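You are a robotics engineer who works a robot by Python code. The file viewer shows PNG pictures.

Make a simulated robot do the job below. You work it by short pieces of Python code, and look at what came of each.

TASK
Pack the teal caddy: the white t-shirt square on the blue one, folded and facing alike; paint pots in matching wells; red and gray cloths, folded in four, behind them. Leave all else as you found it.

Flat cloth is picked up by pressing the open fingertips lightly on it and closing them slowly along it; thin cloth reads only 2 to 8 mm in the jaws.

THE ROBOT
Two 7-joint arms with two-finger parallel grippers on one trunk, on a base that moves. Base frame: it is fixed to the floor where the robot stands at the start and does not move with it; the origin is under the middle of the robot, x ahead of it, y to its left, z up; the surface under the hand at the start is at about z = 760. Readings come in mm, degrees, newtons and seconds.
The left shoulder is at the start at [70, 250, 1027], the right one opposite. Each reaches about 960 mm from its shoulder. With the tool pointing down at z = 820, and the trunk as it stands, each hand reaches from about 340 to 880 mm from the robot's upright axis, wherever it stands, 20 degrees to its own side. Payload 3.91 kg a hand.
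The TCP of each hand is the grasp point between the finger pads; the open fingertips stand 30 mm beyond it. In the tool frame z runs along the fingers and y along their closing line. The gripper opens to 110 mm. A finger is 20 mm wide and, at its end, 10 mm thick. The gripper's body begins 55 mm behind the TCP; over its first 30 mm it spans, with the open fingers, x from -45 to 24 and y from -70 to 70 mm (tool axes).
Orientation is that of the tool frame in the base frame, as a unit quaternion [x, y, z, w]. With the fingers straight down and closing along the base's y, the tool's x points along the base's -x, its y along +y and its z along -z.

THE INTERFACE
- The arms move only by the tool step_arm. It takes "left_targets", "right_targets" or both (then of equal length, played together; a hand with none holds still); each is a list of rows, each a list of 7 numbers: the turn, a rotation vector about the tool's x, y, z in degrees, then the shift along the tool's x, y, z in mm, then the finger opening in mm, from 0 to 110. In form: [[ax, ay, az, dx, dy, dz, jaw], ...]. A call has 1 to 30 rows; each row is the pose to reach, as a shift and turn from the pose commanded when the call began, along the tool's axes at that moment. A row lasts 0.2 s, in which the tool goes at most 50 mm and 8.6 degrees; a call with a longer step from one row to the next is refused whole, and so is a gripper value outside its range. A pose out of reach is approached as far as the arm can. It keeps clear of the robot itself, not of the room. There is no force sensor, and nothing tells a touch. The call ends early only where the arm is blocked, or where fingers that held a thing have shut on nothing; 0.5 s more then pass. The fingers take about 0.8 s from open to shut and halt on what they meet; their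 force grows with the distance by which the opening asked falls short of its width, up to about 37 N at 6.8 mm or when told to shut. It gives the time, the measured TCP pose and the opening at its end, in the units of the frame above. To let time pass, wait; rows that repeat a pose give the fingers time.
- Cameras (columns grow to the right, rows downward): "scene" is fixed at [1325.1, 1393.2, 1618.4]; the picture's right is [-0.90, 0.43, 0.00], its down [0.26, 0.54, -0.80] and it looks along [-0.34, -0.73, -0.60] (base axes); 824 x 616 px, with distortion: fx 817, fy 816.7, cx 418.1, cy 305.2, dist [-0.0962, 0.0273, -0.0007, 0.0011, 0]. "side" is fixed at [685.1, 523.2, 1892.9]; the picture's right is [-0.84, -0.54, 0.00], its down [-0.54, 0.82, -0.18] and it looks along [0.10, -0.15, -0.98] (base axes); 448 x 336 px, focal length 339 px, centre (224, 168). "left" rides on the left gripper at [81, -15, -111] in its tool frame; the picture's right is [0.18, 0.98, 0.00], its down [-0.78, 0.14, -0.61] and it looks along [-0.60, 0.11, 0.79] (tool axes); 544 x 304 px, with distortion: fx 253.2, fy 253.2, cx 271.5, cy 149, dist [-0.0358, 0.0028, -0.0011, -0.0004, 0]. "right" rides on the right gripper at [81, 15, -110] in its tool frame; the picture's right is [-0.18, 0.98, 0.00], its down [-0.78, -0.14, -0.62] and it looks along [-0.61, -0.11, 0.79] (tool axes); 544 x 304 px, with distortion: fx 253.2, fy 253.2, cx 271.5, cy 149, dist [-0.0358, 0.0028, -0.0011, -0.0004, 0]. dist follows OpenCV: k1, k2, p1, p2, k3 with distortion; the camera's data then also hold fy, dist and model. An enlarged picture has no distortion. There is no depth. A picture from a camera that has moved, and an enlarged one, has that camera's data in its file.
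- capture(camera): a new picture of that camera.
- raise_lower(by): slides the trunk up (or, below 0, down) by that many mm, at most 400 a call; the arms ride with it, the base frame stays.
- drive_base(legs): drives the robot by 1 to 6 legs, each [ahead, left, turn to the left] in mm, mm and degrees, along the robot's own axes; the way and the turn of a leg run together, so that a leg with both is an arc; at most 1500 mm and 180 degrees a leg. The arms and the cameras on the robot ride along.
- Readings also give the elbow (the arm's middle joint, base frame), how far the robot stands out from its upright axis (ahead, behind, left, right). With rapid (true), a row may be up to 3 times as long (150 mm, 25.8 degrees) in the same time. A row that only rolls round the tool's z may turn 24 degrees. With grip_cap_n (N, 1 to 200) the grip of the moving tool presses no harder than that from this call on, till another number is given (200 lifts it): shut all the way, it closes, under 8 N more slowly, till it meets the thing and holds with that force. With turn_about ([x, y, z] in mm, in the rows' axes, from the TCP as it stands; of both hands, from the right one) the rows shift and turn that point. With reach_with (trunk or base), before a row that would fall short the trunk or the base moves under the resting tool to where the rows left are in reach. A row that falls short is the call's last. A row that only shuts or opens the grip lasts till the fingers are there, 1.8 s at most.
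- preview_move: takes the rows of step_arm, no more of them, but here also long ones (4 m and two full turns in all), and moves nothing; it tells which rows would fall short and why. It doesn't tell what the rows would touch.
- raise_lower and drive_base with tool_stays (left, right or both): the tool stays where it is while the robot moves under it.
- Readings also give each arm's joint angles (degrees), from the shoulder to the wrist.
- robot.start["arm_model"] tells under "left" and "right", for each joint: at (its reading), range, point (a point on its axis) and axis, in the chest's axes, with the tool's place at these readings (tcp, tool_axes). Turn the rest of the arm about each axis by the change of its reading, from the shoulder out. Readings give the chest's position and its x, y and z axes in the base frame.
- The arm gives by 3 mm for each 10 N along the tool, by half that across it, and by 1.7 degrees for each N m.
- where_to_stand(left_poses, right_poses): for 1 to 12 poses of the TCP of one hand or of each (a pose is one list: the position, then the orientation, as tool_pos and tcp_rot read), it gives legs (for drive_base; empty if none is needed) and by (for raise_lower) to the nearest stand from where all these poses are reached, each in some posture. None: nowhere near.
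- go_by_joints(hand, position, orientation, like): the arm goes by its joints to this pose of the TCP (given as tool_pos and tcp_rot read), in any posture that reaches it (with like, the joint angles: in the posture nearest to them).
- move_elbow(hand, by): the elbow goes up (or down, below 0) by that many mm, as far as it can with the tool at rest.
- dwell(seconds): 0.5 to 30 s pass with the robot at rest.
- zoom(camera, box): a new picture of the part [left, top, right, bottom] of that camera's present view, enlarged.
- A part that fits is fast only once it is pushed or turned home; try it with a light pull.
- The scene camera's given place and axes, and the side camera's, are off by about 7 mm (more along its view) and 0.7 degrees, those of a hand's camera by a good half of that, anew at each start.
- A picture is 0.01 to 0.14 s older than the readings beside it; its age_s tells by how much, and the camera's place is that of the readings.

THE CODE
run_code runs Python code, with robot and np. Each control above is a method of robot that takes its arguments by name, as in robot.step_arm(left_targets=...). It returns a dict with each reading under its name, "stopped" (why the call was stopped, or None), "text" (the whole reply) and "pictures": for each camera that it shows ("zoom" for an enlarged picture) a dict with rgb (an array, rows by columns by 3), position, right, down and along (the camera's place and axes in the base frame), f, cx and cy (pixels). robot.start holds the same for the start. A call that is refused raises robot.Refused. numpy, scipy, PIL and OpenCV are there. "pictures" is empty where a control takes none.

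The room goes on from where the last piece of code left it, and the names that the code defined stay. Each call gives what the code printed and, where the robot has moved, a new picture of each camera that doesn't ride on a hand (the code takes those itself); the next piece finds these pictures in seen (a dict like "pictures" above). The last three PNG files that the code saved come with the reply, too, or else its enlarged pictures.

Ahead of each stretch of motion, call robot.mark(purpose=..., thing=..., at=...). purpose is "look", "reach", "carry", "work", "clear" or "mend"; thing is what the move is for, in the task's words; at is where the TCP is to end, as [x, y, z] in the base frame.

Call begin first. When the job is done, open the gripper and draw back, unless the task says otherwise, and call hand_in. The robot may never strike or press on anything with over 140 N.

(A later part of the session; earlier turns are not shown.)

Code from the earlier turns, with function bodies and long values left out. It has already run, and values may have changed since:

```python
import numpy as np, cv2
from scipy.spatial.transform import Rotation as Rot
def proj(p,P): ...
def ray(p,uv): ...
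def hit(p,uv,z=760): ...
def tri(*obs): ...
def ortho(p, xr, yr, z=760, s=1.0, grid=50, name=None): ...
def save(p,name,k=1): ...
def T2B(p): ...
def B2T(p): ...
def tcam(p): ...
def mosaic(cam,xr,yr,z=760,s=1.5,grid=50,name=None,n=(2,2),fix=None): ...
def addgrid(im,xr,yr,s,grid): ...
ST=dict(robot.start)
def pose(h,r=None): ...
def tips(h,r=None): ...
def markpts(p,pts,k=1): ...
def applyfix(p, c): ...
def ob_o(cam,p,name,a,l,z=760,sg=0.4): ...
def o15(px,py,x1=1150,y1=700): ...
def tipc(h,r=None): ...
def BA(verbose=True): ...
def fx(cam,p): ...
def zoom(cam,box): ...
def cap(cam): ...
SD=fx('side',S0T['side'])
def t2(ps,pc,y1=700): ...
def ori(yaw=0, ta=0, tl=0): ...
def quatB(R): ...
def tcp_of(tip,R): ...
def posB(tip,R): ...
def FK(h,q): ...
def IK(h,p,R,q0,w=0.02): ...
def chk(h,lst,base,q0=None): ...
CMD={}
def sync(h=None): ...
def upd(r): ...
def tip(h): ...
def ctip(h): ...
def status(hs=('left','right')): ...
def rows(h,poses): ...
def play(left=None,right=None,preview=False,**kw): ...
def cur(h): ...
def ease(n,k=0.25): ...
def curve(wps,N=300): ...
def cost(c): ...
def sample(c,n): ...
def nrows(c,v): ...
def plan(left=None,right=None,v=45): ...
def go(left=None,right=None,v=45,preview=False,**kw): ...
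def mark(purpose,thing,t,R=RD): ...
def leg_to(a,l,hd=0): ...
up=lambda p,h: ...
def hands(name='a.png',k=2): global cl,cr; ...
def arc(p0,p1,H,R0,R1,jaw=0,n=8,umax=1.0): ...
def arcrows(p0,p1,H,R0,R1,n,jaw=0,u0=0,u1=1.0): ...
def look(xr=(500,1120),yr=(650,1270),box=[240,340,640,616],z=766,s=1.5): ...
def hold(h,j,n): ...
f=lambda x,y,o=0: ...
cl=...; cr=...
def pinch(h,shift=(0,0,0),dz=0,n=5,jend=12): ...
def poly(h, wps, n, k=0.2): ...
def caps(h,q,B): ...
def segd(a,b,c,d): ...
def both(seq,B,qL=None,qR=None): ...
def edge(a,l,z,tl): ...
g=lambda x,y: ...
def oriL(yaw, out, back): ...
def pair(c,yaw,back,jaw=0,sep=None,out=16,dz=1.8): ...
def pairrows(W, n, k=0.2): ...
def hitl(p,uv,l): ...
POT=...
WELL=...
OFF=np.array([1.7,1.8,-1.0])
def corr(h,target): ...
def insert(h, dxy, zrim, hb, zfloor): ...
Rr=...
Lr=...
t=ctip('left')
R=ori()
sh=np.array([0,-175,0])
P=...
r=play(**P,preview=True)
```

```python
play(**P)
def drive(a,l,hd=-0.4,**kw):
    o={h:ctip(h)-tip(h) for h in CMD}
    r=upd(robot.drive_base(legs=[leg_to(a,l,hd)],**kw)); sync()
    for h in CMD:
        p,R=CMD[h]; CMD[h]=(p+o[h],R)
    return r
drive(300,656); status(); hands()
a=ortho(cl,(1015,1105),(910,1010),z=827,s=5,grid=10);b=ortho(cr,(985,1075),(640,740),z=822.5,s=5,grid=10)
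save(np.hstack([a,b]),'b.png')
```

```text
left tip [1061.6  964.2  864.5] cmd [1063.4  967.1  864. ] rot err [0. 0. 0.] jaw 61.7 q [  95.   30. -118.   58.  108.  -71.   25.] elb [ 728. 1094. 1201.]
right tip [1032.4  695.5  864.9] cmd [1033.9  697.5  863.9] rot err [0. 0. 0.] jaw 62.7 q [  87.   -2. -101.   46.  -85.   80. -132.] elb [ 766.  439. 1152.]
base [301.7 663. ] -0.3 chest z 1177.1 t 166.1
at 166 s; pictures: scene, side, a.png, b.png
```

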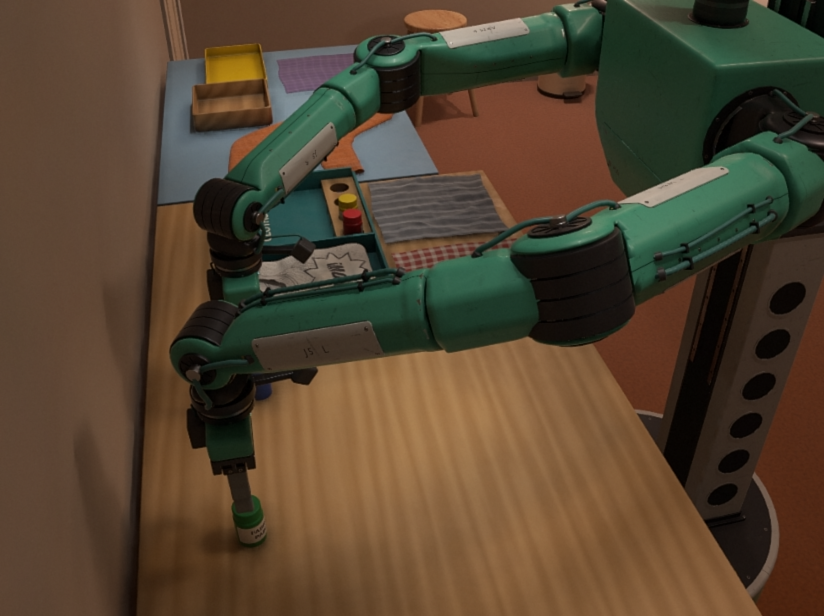

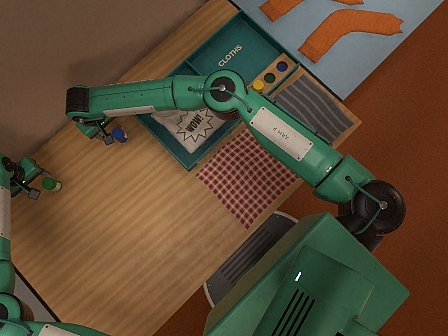

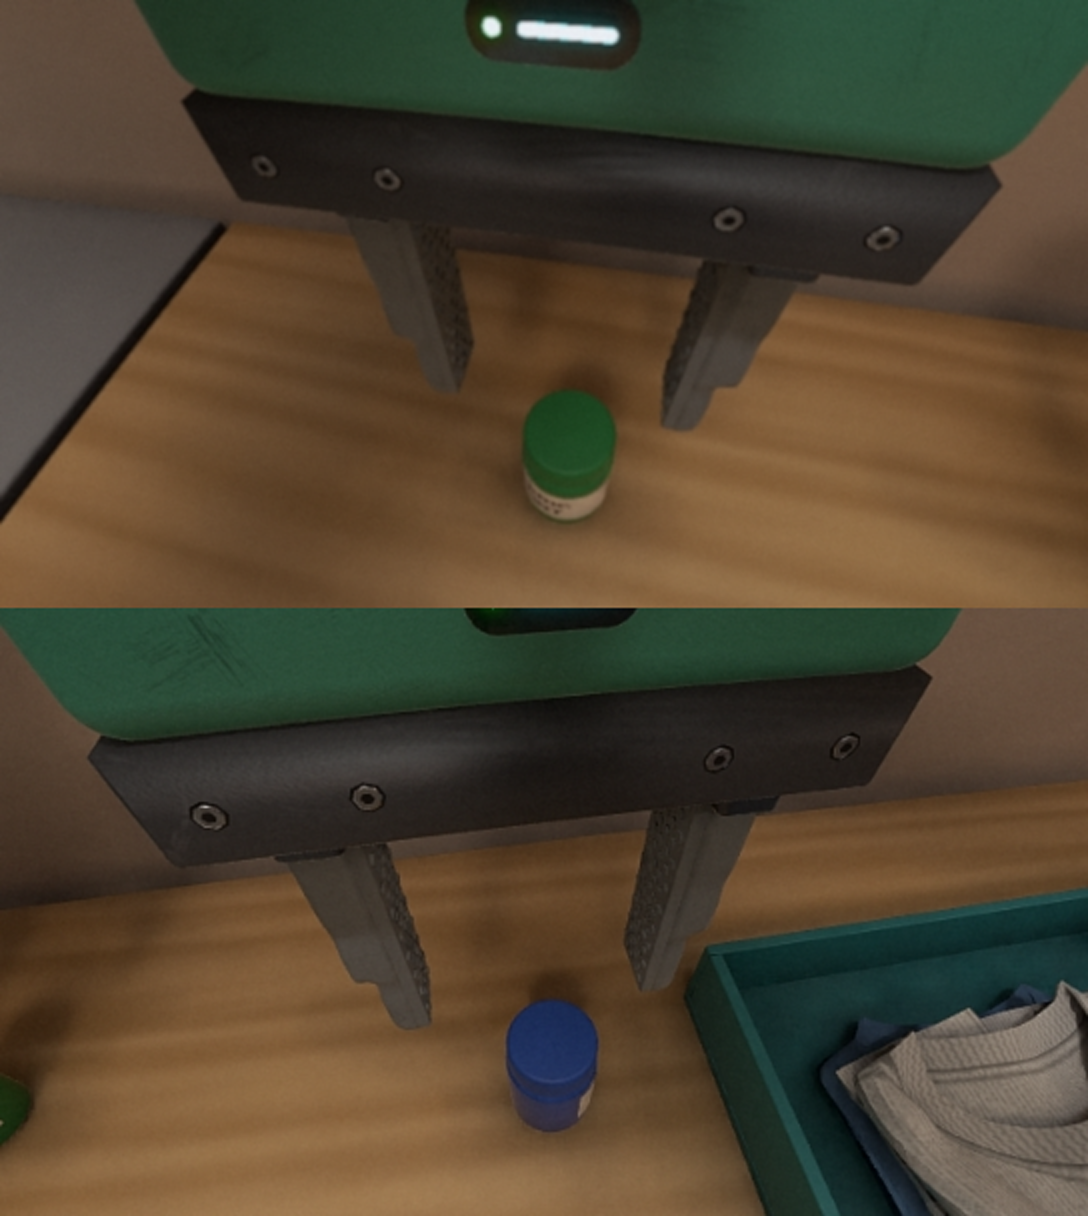

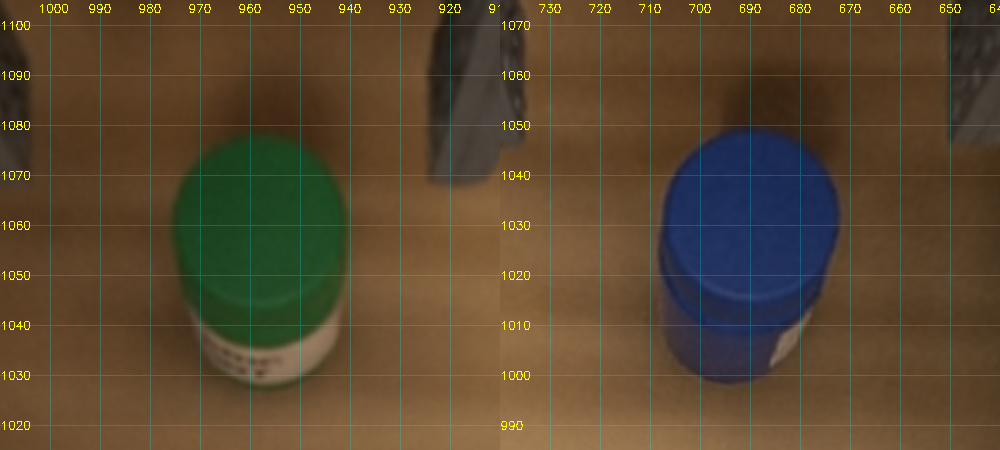

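```python
gL=corr('left',[1061.2,959.8,799]); gR=corr('right',[1031.8,688.8,795])
go(left=[(up(gL,32),ori(),58),(gL,ori(),52)],right=[(up(gR,32),ori(),58),(gR,ori(),52)],v=22)
play(left=hold('left',0,1),right=hold('right',0,1),grip_cap_n=18); status(); hands()
if 34<ST['left_grip_width']<39 and 34<ST['right_grip_width']<39:
    mark('carry','blue paint pot',up(WELL['b'],15))
    go(left=[(up(gL,55),ori(),0),([1010,860,900],ori(),0)],right=[(up(gR,60),ori(),0),([1025,600,898],ori(),0)],v=40)
    drive(90,205); status()
```

```text
left tip [1061.3  959.6  798.9] cmd [1063.   962.6  798.5] rot err [-0.2  0.3  0.1] jaw 36.9 q [  89.   28. -118.   54.  107.  -67.   24.] elb [ 736. 1079. 1163.]
right tip [1031.6  689.3  795.3] cmd [1033.3  690.8  794. ] rot err [0.  0.  0.2] jaw 36.7 q [  81.   -3. -103.   43.  -87.   75. -135.] elb [ 761.  447. 1112.]
base [301.7 663. ] -0.3 chest z 1176.4 t 168.6
left tip [797.  401.8 900.2] cmd [798.9 404.1 899.9] rot err [0. 0. 0.] jaw 36.9 q [ 101.   28. -118.   75.  106.  -71.   42.] elb [ 521.  626. 1238.]
right tip [810.9 142.3 898.7] cmd [813.3 144.1 898. ] rot err [0. 0. 0.] jaw 36.7 q [  90.   13. -100.   63.  -85.   81. -131.] elb [ 547. -119. 1176.]
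base [ 85.2 209.9] -0.9 chest z 1176.0 t 174.0
at 174 s; pictures: scene, side, a.png
```

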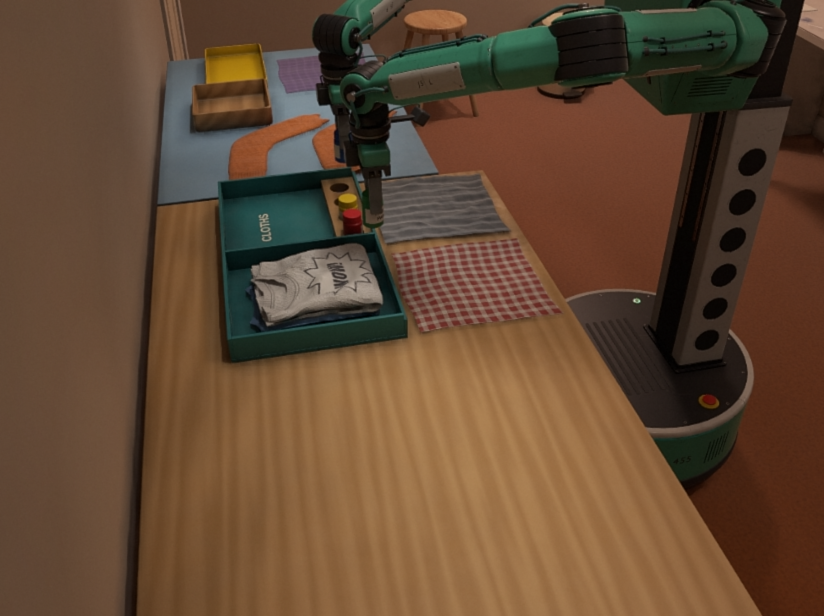

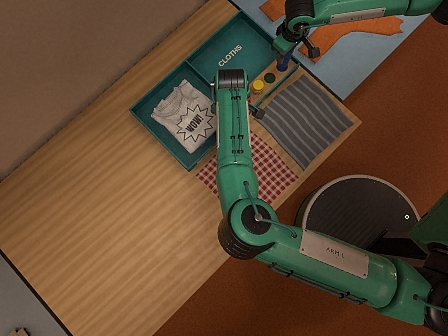

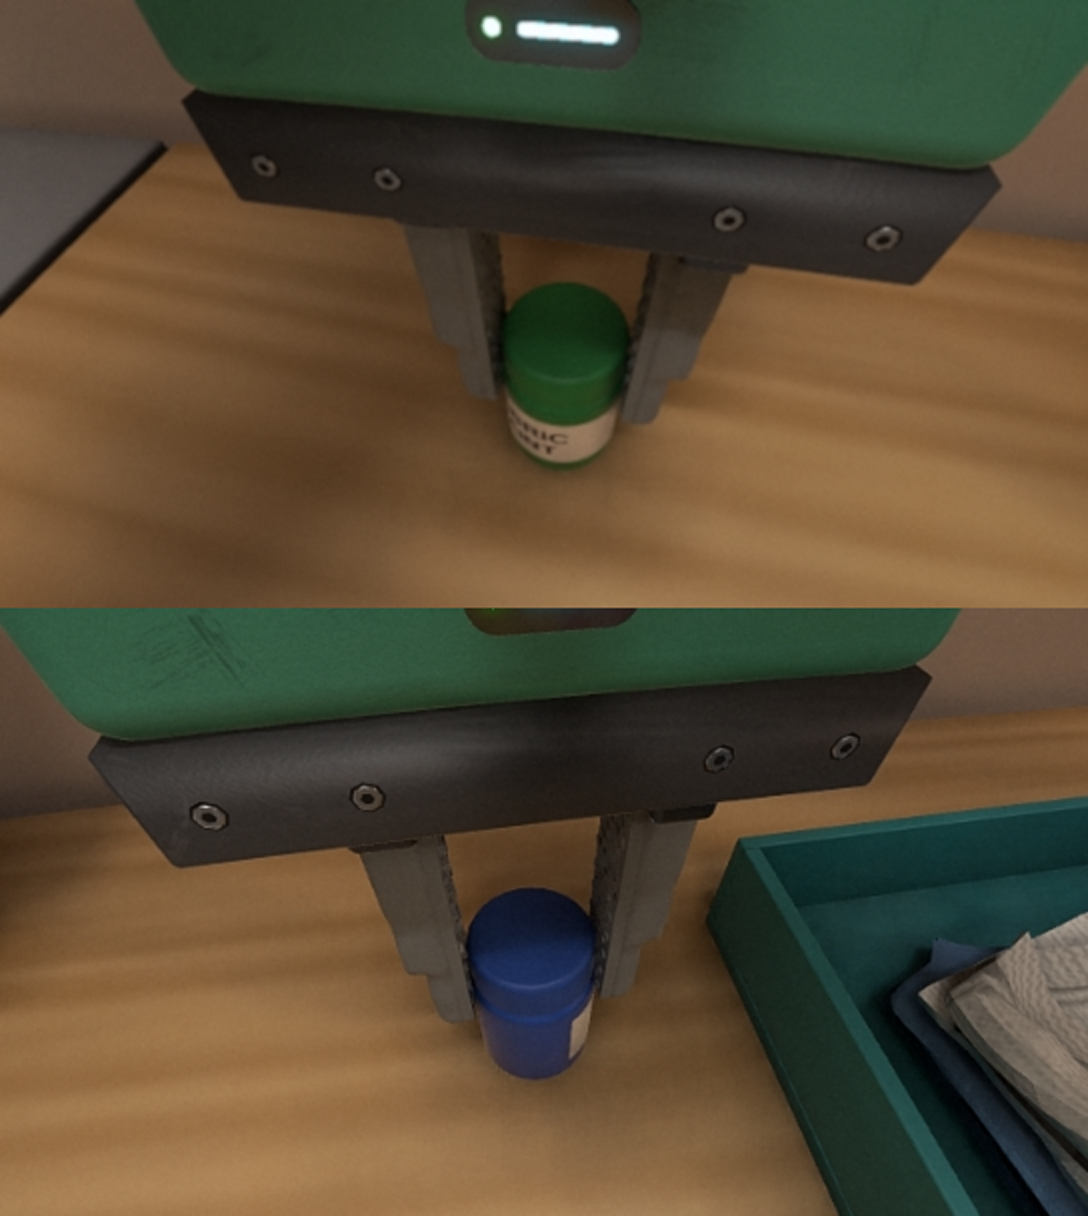

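```python
g=corr('right',[821,119,843])
go(right=[(up(g,22),ori(),0),(g,ori(),0)],v=25); status(['right'])
zr=zoom('right',[150,20,400,200])
ortho(zr,(780,870),(60,230),z=788.6,s=6,grid=10,name='b.png'); print(zr['position'])
```

```text
right tip [821.3 119.  842.4] cmd [823.3 120.9 842.3] rot err [ 0.1  0.  -0.1] jaw 36.7 q [  86.   14. -101.   60.  -87.   77. -135.] elb [ 546. -123. 1146.]
base [ 85.2 209.9] -0.9 chest z 1176.0 t 175.0
[740.77330227 131.89625057 982.02757862]
at 175 s; pictures: scene, side, b.png
```

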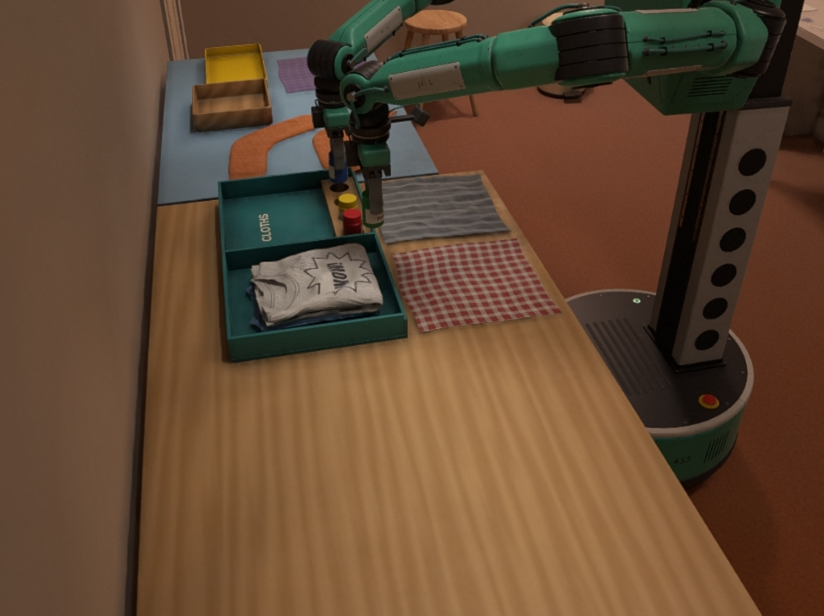

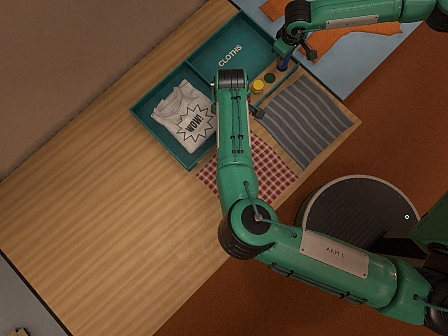

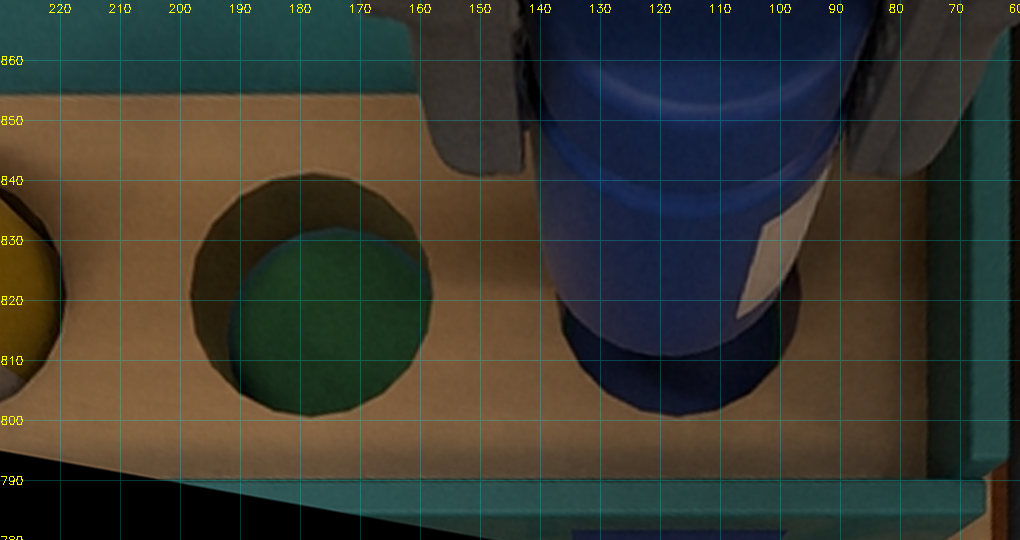

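```python
ok=insert('right',(-0.4,-2.9),788.6,35,767); status(['right'])
if ok:
    mark('clear','blue paint pot',[760,-10,900])
    play(right=hold('right',47,1))
    mark('carry','green paint pot',up(WELL['g'],15))
    t=ctip('right'); R=ori(); g=corr('left',[820,179,845])
    Rr=poly('right',[(up(t,42),R,47),([812,95,878],ori(-5),45),([785,30,895],ori(-20),40),([760,-15,895],ori(-35),34),([750,-25,890],ori(-45),32)],13)
    Lr=poly('left',[([800,400,899],R,0),([806,345,898],R,0),([814,260,893],R,0),(up(g,35)+[0,6,0],R,0),(g,R,0)],13)
    both([((a[0],a[1]),(b[0],b[1])) for a,b in list(zip(Lr,Rr))[2::2]],np.array([85,210,1176,-0.9]))
    r=play(left=Lr,right=Rr,preview=True)
```

```text
entry error [-0.3  0.3  0.9]
seat error [ 0.1 -0.3  0.7]
right tip [821.  115.8 802.7] cmd [822.9 118.  801.9] rot err [ 0.   0.  -0.1] jaw 36.7 q [  83.   13. -102.   57.  -89.   74. -136.] elb [ 544. -118. 1124.]
base [ 85.2 209.9] -0.9 chest z 1176.0 t 176.9
[800. 401. 899.] [  96.   28. -110.   71.  101.  -75.   41.] 0.0 [  85.   12. -100.   54.  -88.   78. -138.] 0.0 clear 147 (3, 3)
[805. 357. 898.] [  93.   24. -106.   68.   99.  -78.   44.] 0.0 [  87.   15.  -99.   60.  -87.   80. -132.] 0.0 clear 106 (3, 3)
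[812. 283. 895.] [  91.   15. -103.   62.   97.  -79.   47.] 0.0 [  90.   24. -100.   70.  -87.   81. -120.] 0.0 clear 85 (3, 3)
[820. 205. 886.] [  89.    4. -101.   50.   96.  -81.   47.] 0.0 [  90.   32. -100.   78.  -87.   80. -106.] 0.0 clear 68 (3, 3)
[822. 183. 865.] [  86.   -0. -100.   45.   94.  -80.   46.] 0.0 [  90.   36. -100.   82.  -88.   80.  -95.] 0.0 clear 76 (3, 3)
[822. 181. 844.] [ 84.  -1. -99.  43.  92. -79.  45.] 0.0 [  90.   36. -100.   82.  -89.   80.  -90.] 0.0 clear 81 (3, 3)
every row is in reach
at 178 s; pictures: scene, side
```

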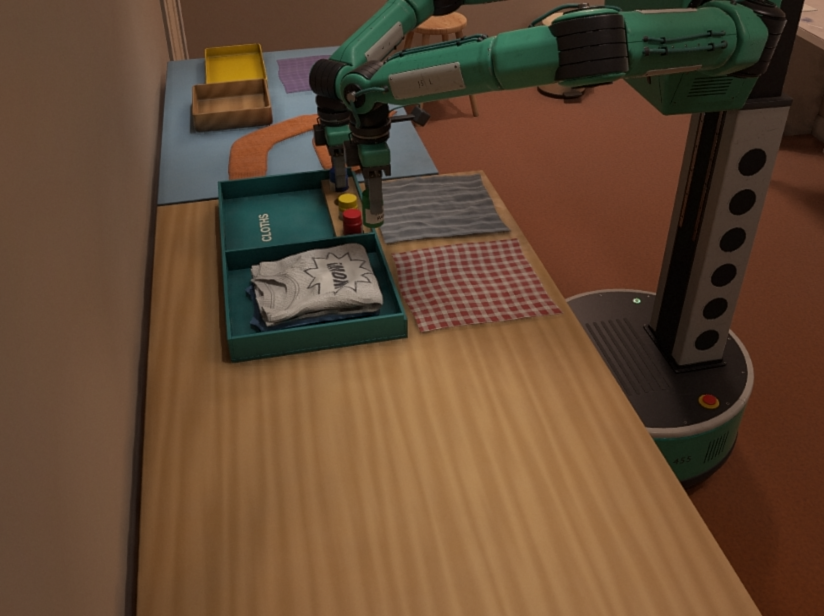

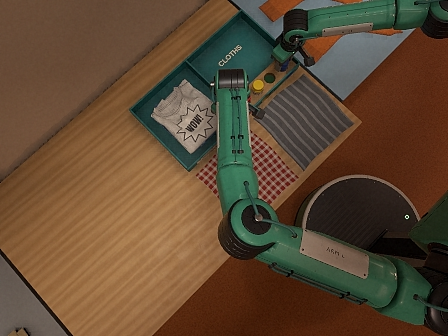

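```python
play(left=Lr,right=Rr); status(); hands()
zl=zoom('left',[130,20,380,200])
ortho(zl,(780,870),(100,270),z=792,s=6,grid=10,name='b.png'); print(zl['position'])
```

```text
left tip [820.7 178.  844.1] cmd [822.2 181.3 844.5] rot err [ 0.  -0.1  0.2] jaw 36.9 q [  90.   -1. -114.   48.  106.  -72.   48.] elb [ 561.  427. 1173.]
right tip [747.3 -25.7 891. ] cmd [750. -25. 890.] rot err [ 0.1 -0.  -0.1] jaw 33.7 q [  92.   38. -102.   86.  -88.   79.  -88.] elb [ 479. -276. 1186.]
base [ 85.2 209.9] -0.9 chest z 1179.9 t 181.3
[738.24028395 165.33269584 985.35887898]
at 181 s; pictures: scene, side, a.png, b.png
```

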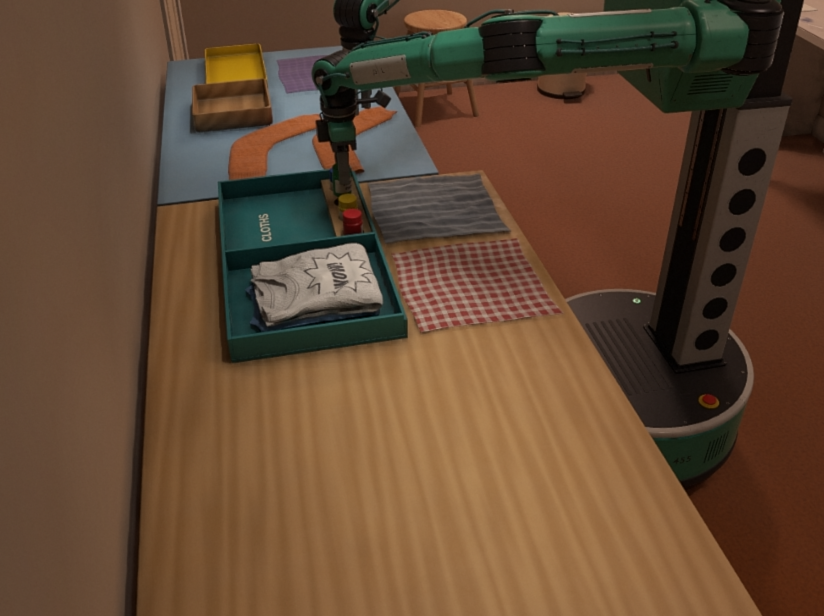

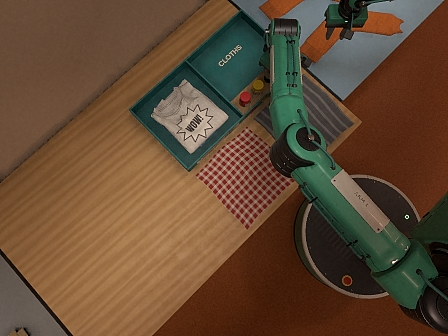

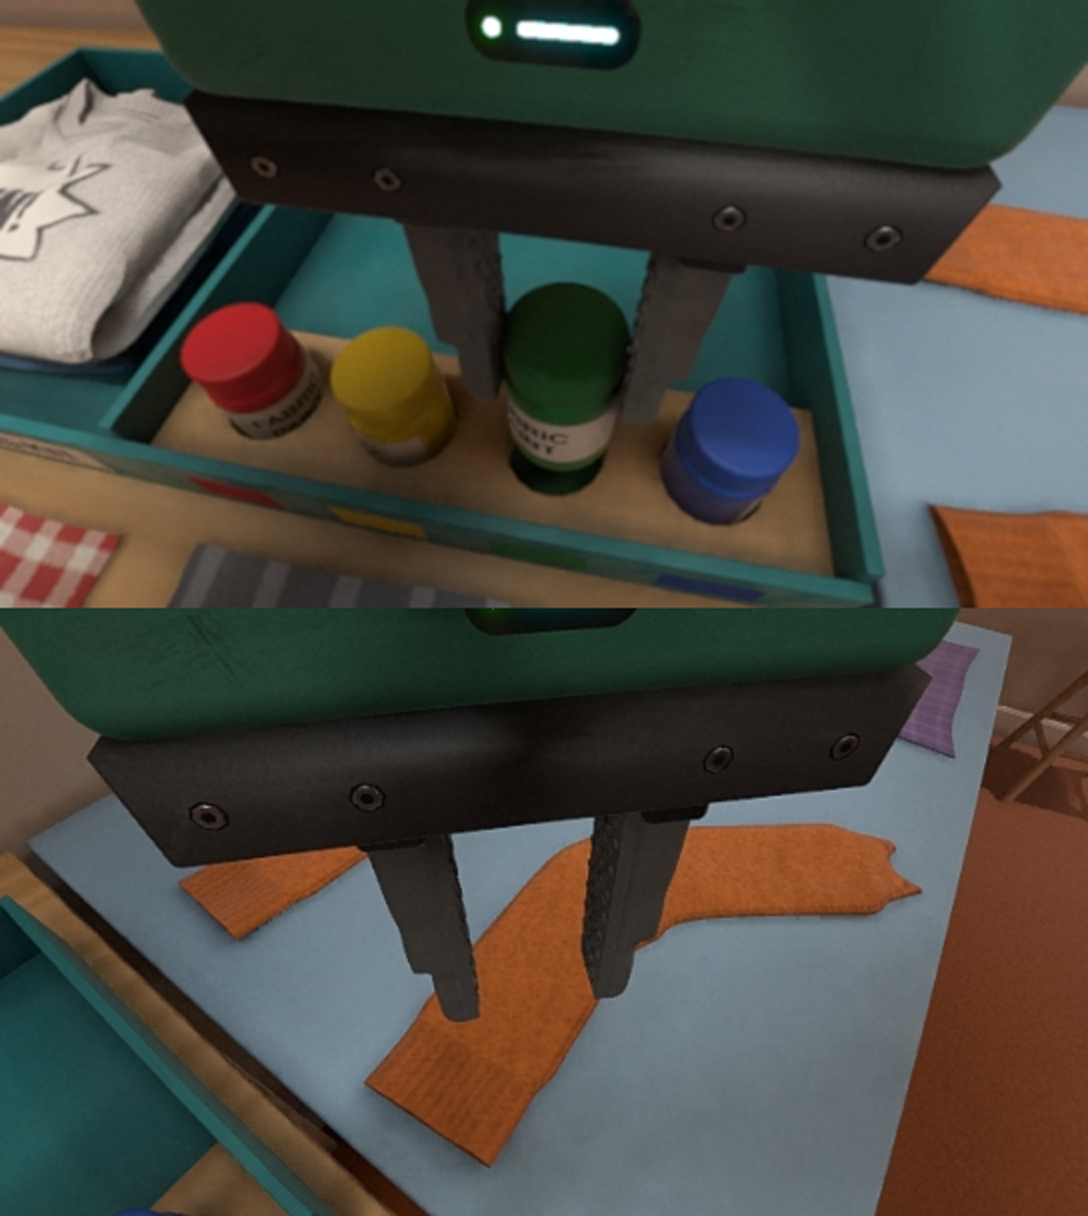

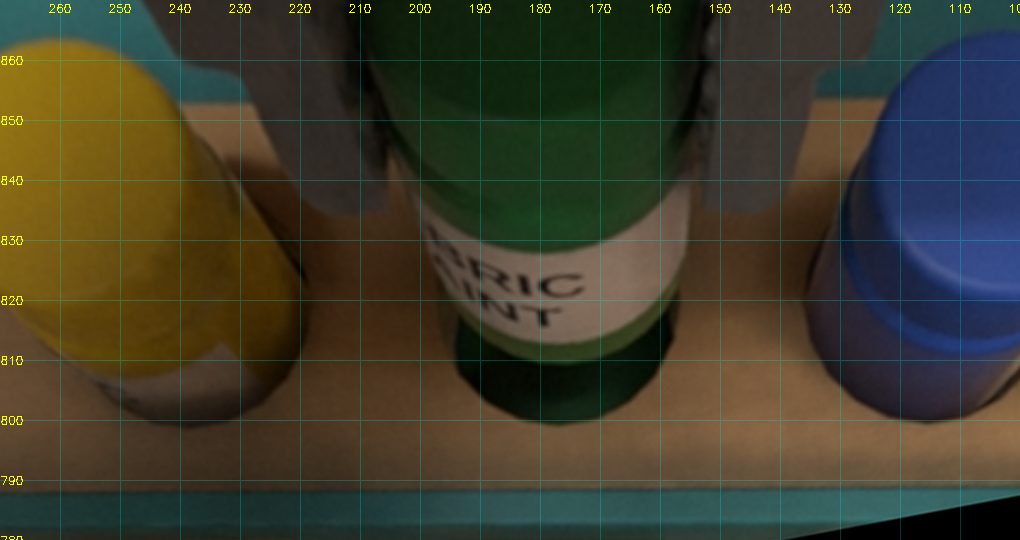

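```python
ok=insert('left',(-0.8,0.9),792,34.5,771); status(['left'])
if ok:
    mark('clear','green paint pot',up(WELL['g'],60))
    play(left=hold('left',45,1))
ortho(SD,(480,800),(30,630),z=764,s=2.2,grid=20,name='a.png');
seq=[(([742,305,762],ori(-90)),([737,87,762],ori(-90))),(([635,310,860],ori(-90,-15)),([630,90,860],ori(-90,-15))),(([535,315,780],ori(-90,-32)),([528,95,780],ori(-90,-32))),(([490,315,772],ori(-90,0)),([490,95,772],ori(-90,0))),
(([560,200,830],ori(-150,8)),([490,60,830],ori(-30,-8))),(([622,95,762],ori(-180,10)),([520,100,762],ori(0,-10))),(([622,200,860],ori(-180,10,15)),([520,200,860],ori(0,-10,15))),(([622,300,780],ori(-180,10,32)),([520,305,780],ori(0,-10,32))),(([622,345,775],ori(-180,10,0)),([520,345,775],ori(0,-10,0)))]
both(seq,np.array([85,210,1176,-0.9]));
```

```text
entry error [-0.3  1.8  0.3]
seat error [-0.3  1.8  1.1]
left tip [819.5 180.7 806.6] cmd [821.4 182.2 805.9] rot err [-0.1 -0.2  0.2] jaw 36.9 q [  88.   -2. -116.   46.  107.  -70.   47.] elb [ 560.  423. 1152.]
base [ 85.2 209.9] -0.9 chest z 1175.1 t 184.0
[742 305 762] [  84.   20. -112.   75.   91.  -66.  -34.] 0.0 [  79.   23. -102.   75.  -96.   72.  -36.] 0.0 clear 63 (2, 5)
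[635 310 860] [  90.   34. -106.  113.   68.  -73.   -5.] 0.0 [  85.   35. -100.  113. -114.   77.   -8.] 0.0 clear 62 (4, 5)
[535 315 780] [  71.   35. -111.  129.   26.  -85.   17.] 0.0 [  76.   33. -116.  130. -153.   83.   20.] 0.0 clear 62 (2, 5)
[490 315 772] [  71.   37. -101.  122.   65.  -80.   -0.] 0.0 [  75.   35. -105.  121. -113.   77.   -1.] 0.0 clear 62 (4, 5)
[560 200 830] [ 79.  19. -96. 101.  86. -83. -67.] 0.0 [  85.   42. -109.  132. -116.   77.  -56.] 0.0 clear 54 (4, 3)
[622  95 762] [  74.    0.  -98.   70.   87.  -80. -108.] 0.0 [  79.   33. -112.  121. -124.   73.  -84.] 0.0 clear 41 (4, 4)
[622 200 860] [  77.   24.  -89.   94.   93.  -76. -111.] 0.0 [  92.    9. -109.  113. -101.   89.  -75.] 0.0 clear 43 (4, 4)
[622 300 780] [  62.   42.  -83.   95.   98.  -62. -135.] 0.0 [  80.  -16. -114.   81. -100.  101.  -80.] 0.0 clear 43 (4, 4)
[622 345 775] [  74.   34.  -96.   95.   84.  -81. -117.] 0.0 [  76.   -3. -106.   96. -115.   79.  -76.] 0.0 clear 48 (4, 4)
at 185 s; pictures: scene, side, a.png
```

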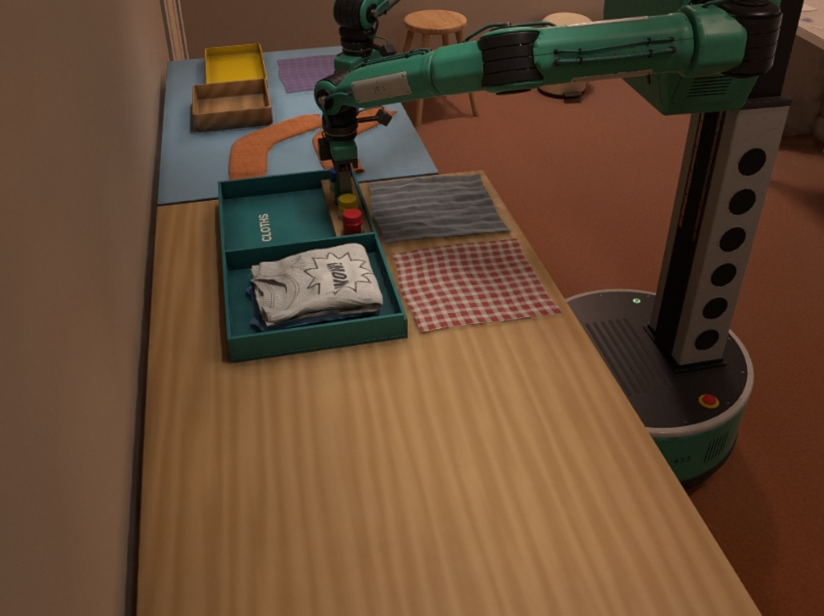

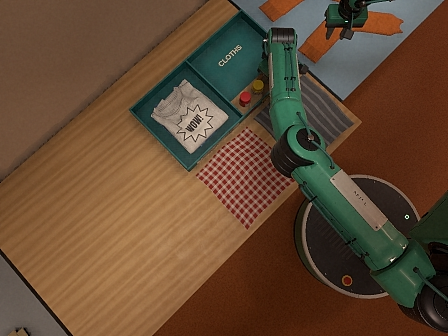

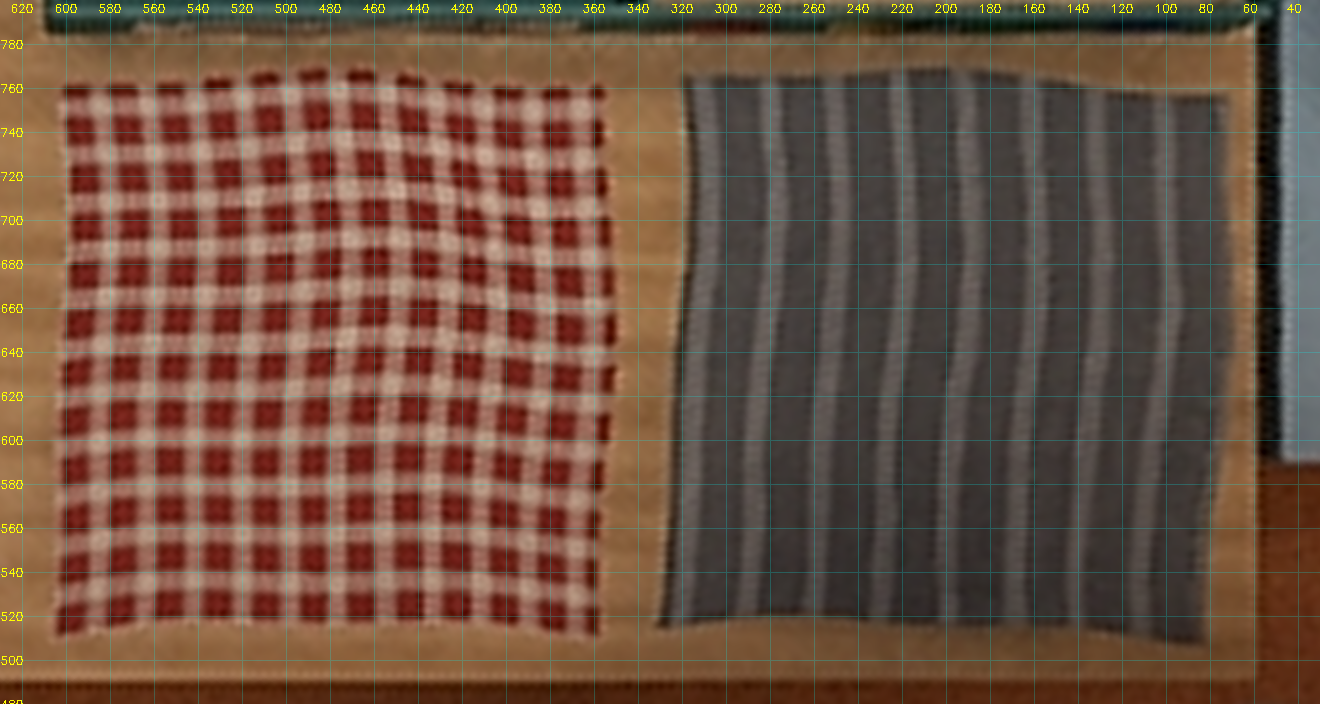

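```python
gL=np.array([742.5,307.5,761.5]); gR=np.array([736,88.5,758.])
t=ctip('left')
Lr=poly('left',[(up(t,44),ori(-3),45),([800,225,872],ori(-28),40),([762,285,865],ori(-60),34),([743,306,835],ori(-85),31),(up(gL,30),ori(-90),30)],20,k=0.15)
Rr=poly('right',[([748,-22,888],ori(-48),32),([744,0,880],ori(-62),31),([739,50,862],ori(-78),30),([736,85,830],ori(-88),30),(up(gR,30),ori(-90),30)],20,k=0.15)
both([((a[0],a[1]),(b[0],b[1])) for a,b in list(zip(Lr,Rr))[2::3]],np.array([85,210,1176,-0.9]))
r=play(left=Lr,right=Rr,preview=True)
mx=lambda h,rr:(max(np.linalg.norm(tcp_of(b[0],b[1])-tcp_of(a[0],a[1])) for a,b in zip([cur(h)]+rr,rr)),max(np.degrees(Rot.from_matrix(b[1]@a[1].T).magnitude()) for a,b in zip([cur(h)]+rr,rr)))
print(mx('left',Lr),mx('right',Rr))
```

```text
[821. 182. 833.] [  86.   -2. -108.   43.  101.  -75.   43.] 0.0 [  91.   36. -101.   83.  -88.   79.  -88.] 0.0 clear 81 (3, 3)
[817. 192. 861.] [  87.    2. -104.   48.   98.  -78.   34.] 0.0 [  90.   36. -101.   83.  -89.   79.  -80.] 0.0 clear 91 (3, 3)
[793. 238. 872.] [  89.   11. -102.   62.   95.  -78.   17.] 0.0 [  89.   33. -101.   83.  -89.   79.  -66.] 0.0 clear 64 (3, 5)
[760. 287. 864.] [  88.   20. -102.   75.   92.  -78.   -6.] 0.0 [  87.   29. -101.   82.  -91.   78.  -49.] 0.0 clear 75 (3, 5)
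[743. 305. 839.] [  86.   24. -102.   79.   89.  -76.  -26.] 0.0 [  85.   25. -100.   80.  -93.   77.  -38.] 0.0 clear 67 (4, 5)
[743. 307. 805.] [  82.   23. -101.   78.   86.  -75.  -32.] 0.0 [  81.   24. -100.   78.  -95.   75.  -36.] 0.0 clear 56 (4, 5)
every row is in reach
(np.float64(22.743131322580577), np.float64(8.938547486033533)) (np.float64(16.763729558592622), np.float64(4.46927374301677))
at 185 s; pictures: scene, side
```

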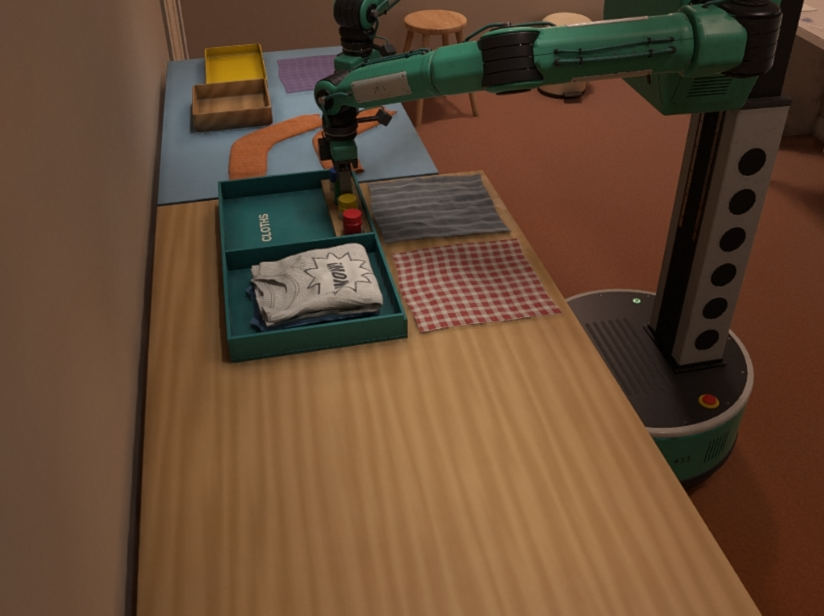

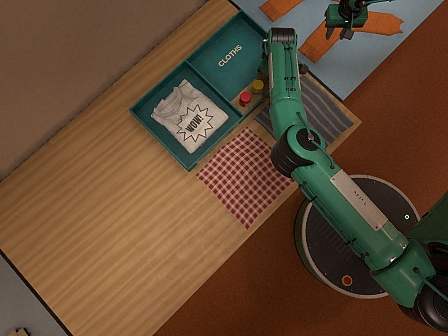

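```python
Lr=poly('left',[(up(t,44),ori(-4),45),([800,225,872],ori(-32),40),([762,285,865],ori(-60),34),([743,306,835],ori(-84),31),(up(gL,30),ori(-90),30)],19,k=0.15)
Rr=poly('right',[([748,-22,888],ori(-48),32),([744,0,880],ori(-62),31),([739,50,862],ori(-78),30),([736,85,830],ori(-88),30),(up(gR,30),ori(-90),30)],19,k=0.15)
print(mx('left',Lr))
mark('reach','gray cloth',gL)
play(left=Lr,right=Rr,grip_cap_n=200); status(); hands()
a=ortho(cl,(680,800),(240,360),z=765.5,s=4,grid=20);b=ortho(cr,(680,800),(30,150),z=761,s=4,grid=20)
save(np.hstack([a,b]),'b.png')
```

```text
(np.float64(24.034795246005764), np.float64(8.233594717292624))
left tip [740.3 306.9 791.9] cmd [742.5 307.5 791.5] rot err [-0.   0.2  0.1] jaw 30.9 q [  91.   21. -117.   80.   96.  -64.  -32.] elb [ 544.  581. 1174.]
right tip [733.2  86.8 788.7] cmd [736.   88.5 788. ] rot err [ 0.  0. -0.] jaw 30.8 q [  84.   25. -106.   81.  -93.   71.  -33.] elb [ 521. -195. 1132.]
base [ 85.2 209.9] -0.9 chest z 1176.0 t 189.3
at 189 s; pictures: scene, side, a.png, b.png
```

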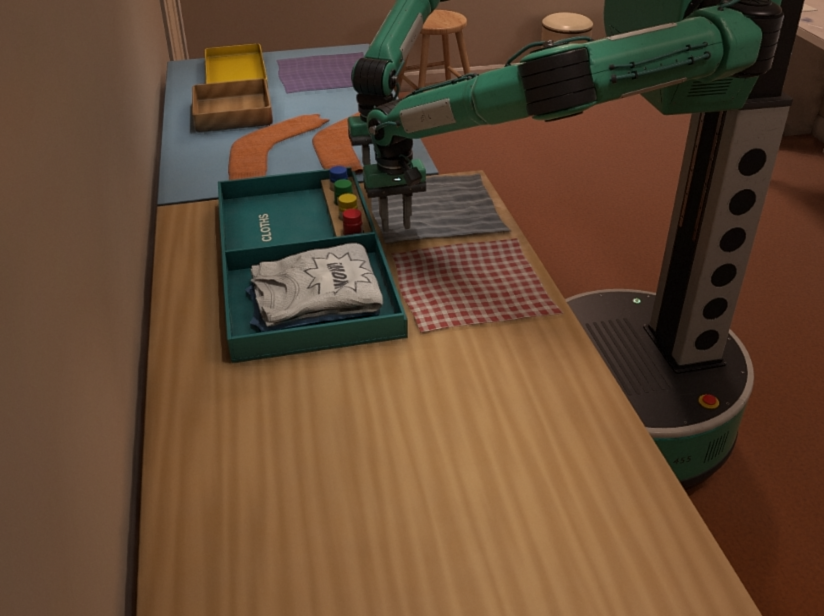

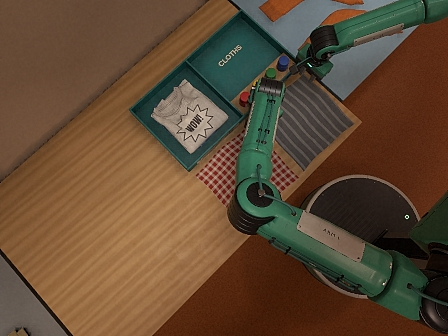

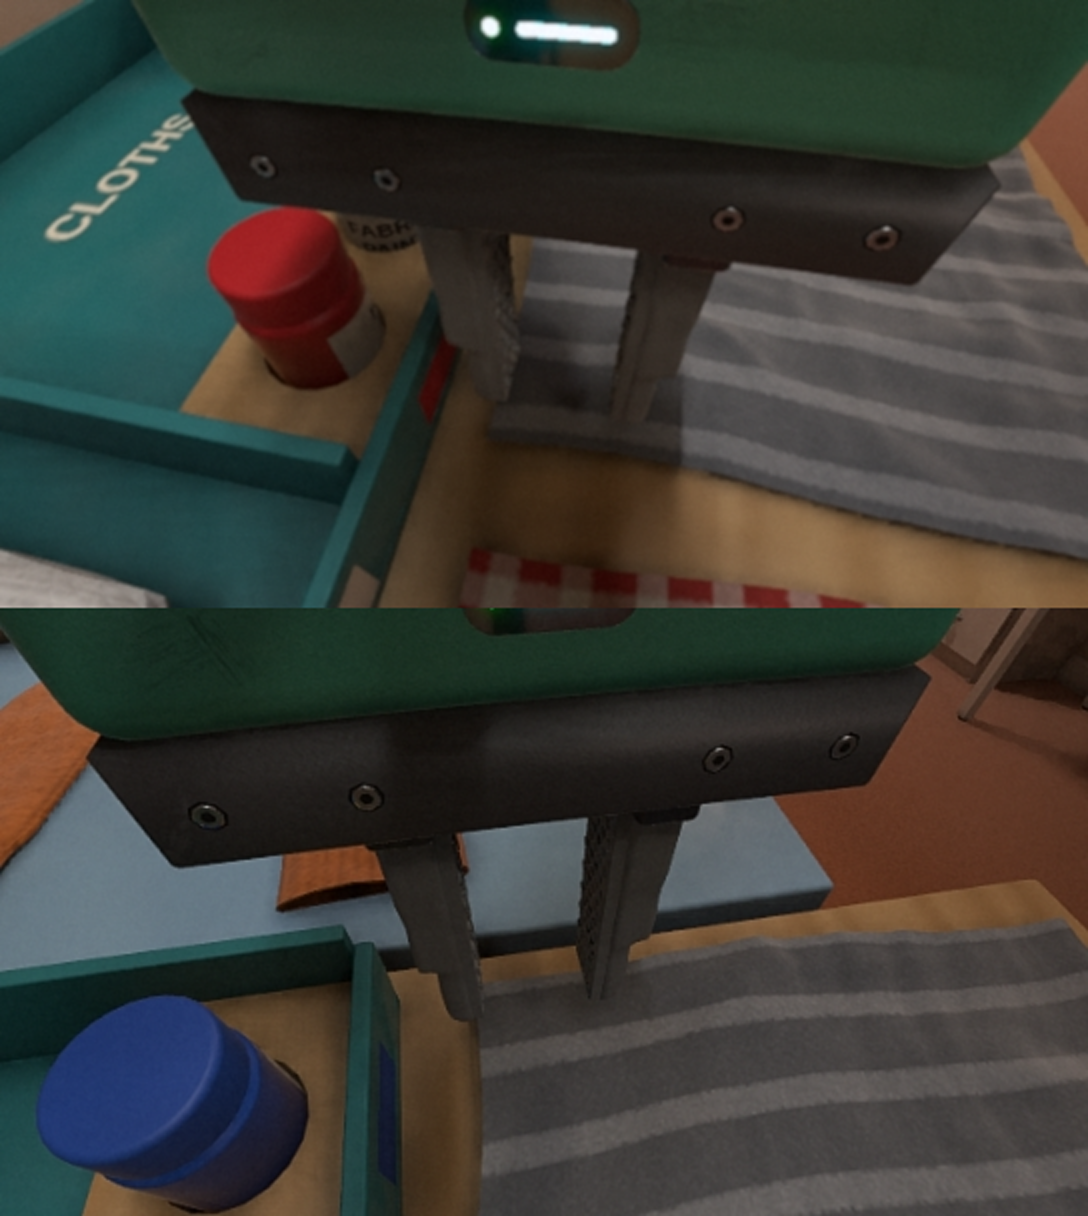

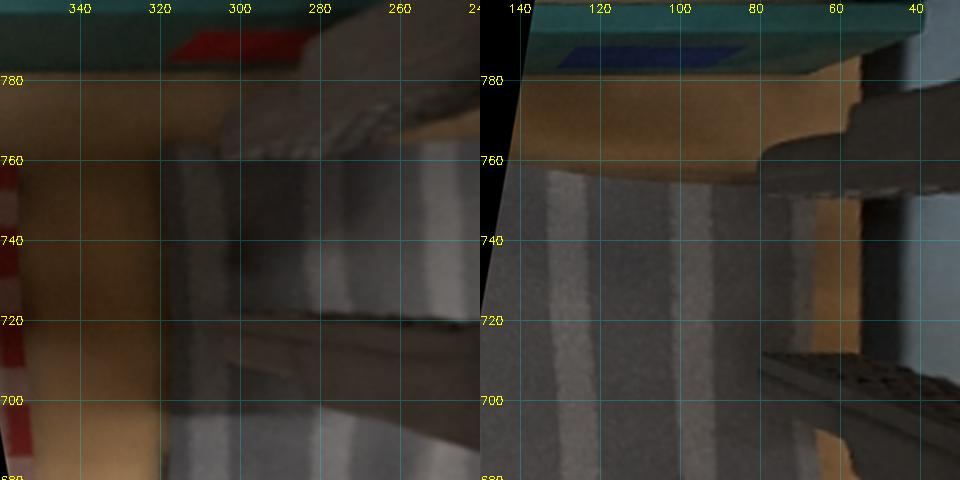

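```python
gL=np.array([743,306,761.5]); gR=np.array([736,84,757.5])
go(left=[(gL,ori(-90),30)],right=[(gR,ori(-90),30)],v=14); status()
dl=tip('left')[2]-ctip('left')[2]-0.6; dr=tip('right')[2]-ctip('right')[2]-0.7; print(dl,dr)
play(left=pinch('left',(-13,0,0),dz=float(np.clip(dl-2,-2,2)),n=4),right=pinch('right',(-13,0,0),dz=float(np.clip(dr-2,-2,2)),n=4)); status(); hands()
```

```text
left tip [742.  305.  764.7] cmd [743.  306.  761.5] rot err [-0.1 -0.3  0.2] jaw 29.8 q [  88.   20. -117.   78.   94.  -62.  -32.] elb [ 545.  575. 1155.]
right tip [732.9  82.1 759.1] cmd [736.   84.  757.5] rot err [ 0.  0. -0.] jaw 30.8 q [  81.   24. -106.   79.  -95.   69.  -34.] elb [ 520. -193. 1115.]
base [ 85.2 209.9] -0.9 chest z 1176.2 t 190.9
2.600599439524126 0.9000000000000228
left tip [728.5 304.5 764.8] cmd [730.  306.  762.1] rot err [ 0.2 -0.5  0.1] jaw 2.4 q [  89.   21. -117.   81.   92.  -62.  -29.] elb [ 543.  580. 1158.]
right tip [721.7  82.3 759. ] cmd [723.   84.  756.4] rot err [ 0.  -0.3  0.1] jaw 0.5 q [  82.   25. -107.   82.  -96.   69.  -32.] elb [ 516. -201. 1116.]
base [ 85.2 209.9] -0.9 chest z 1176.2 t 192.5
at 193 s; pictures: scene, side, a.png
```

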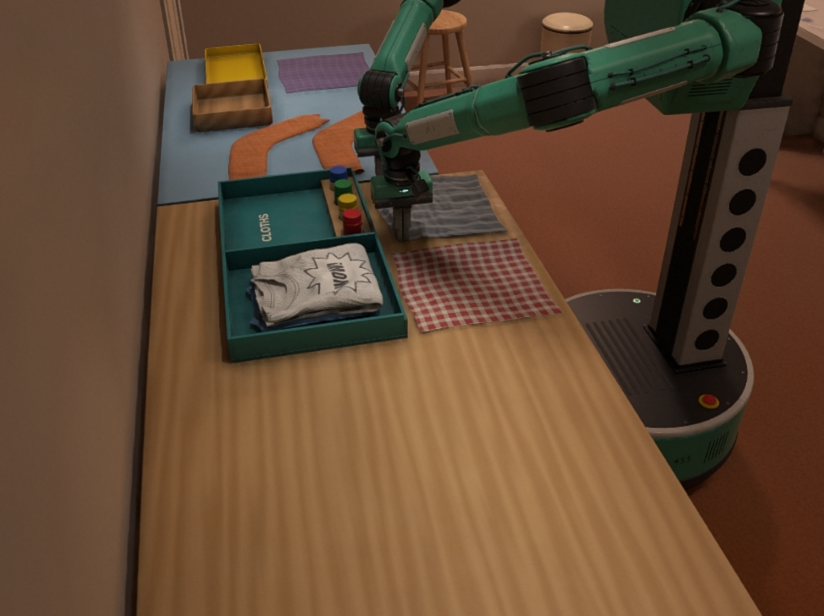

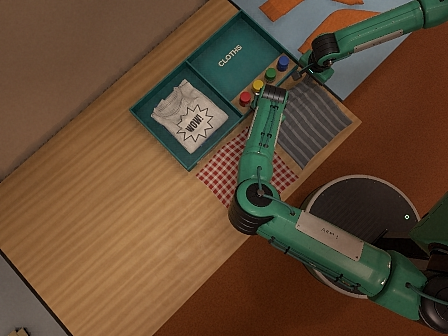

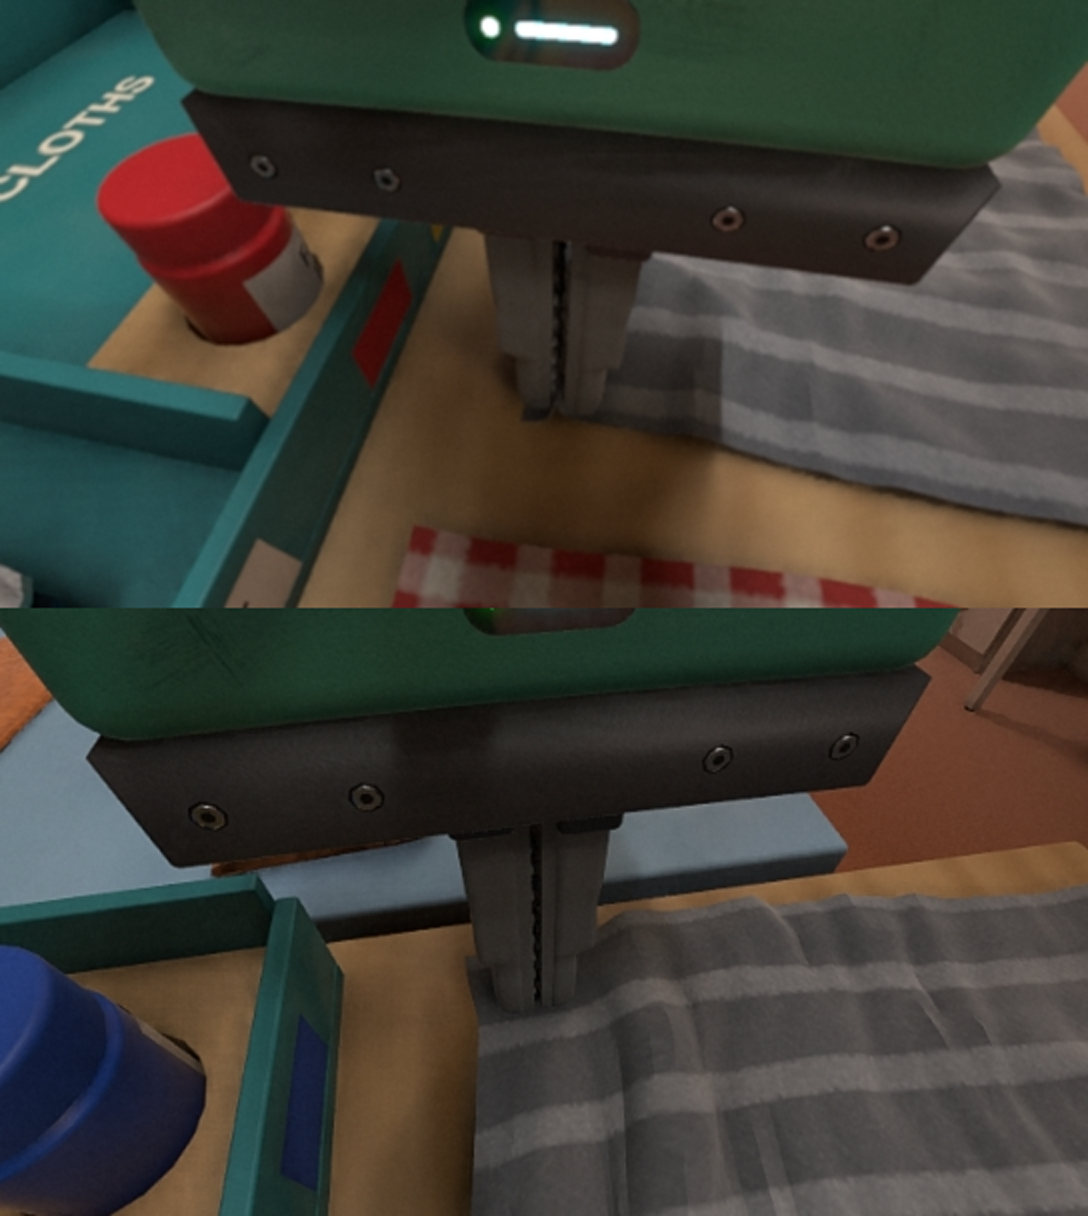

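```python
zr=zoom('right',[170,50,350,170]); save(zr['rgb'][::-1,::-1],'a.png',2)
ortho(cr,(620,790),(40,190),z=761,s=5,grid=10,name='b.png');
zl=zoom('left',[200,60,320,130]); save(zl['rgb'][::-1,::-1],'c.png',2)
```

```text
at 193 s; pictures: a.png, b.png, c.png
```

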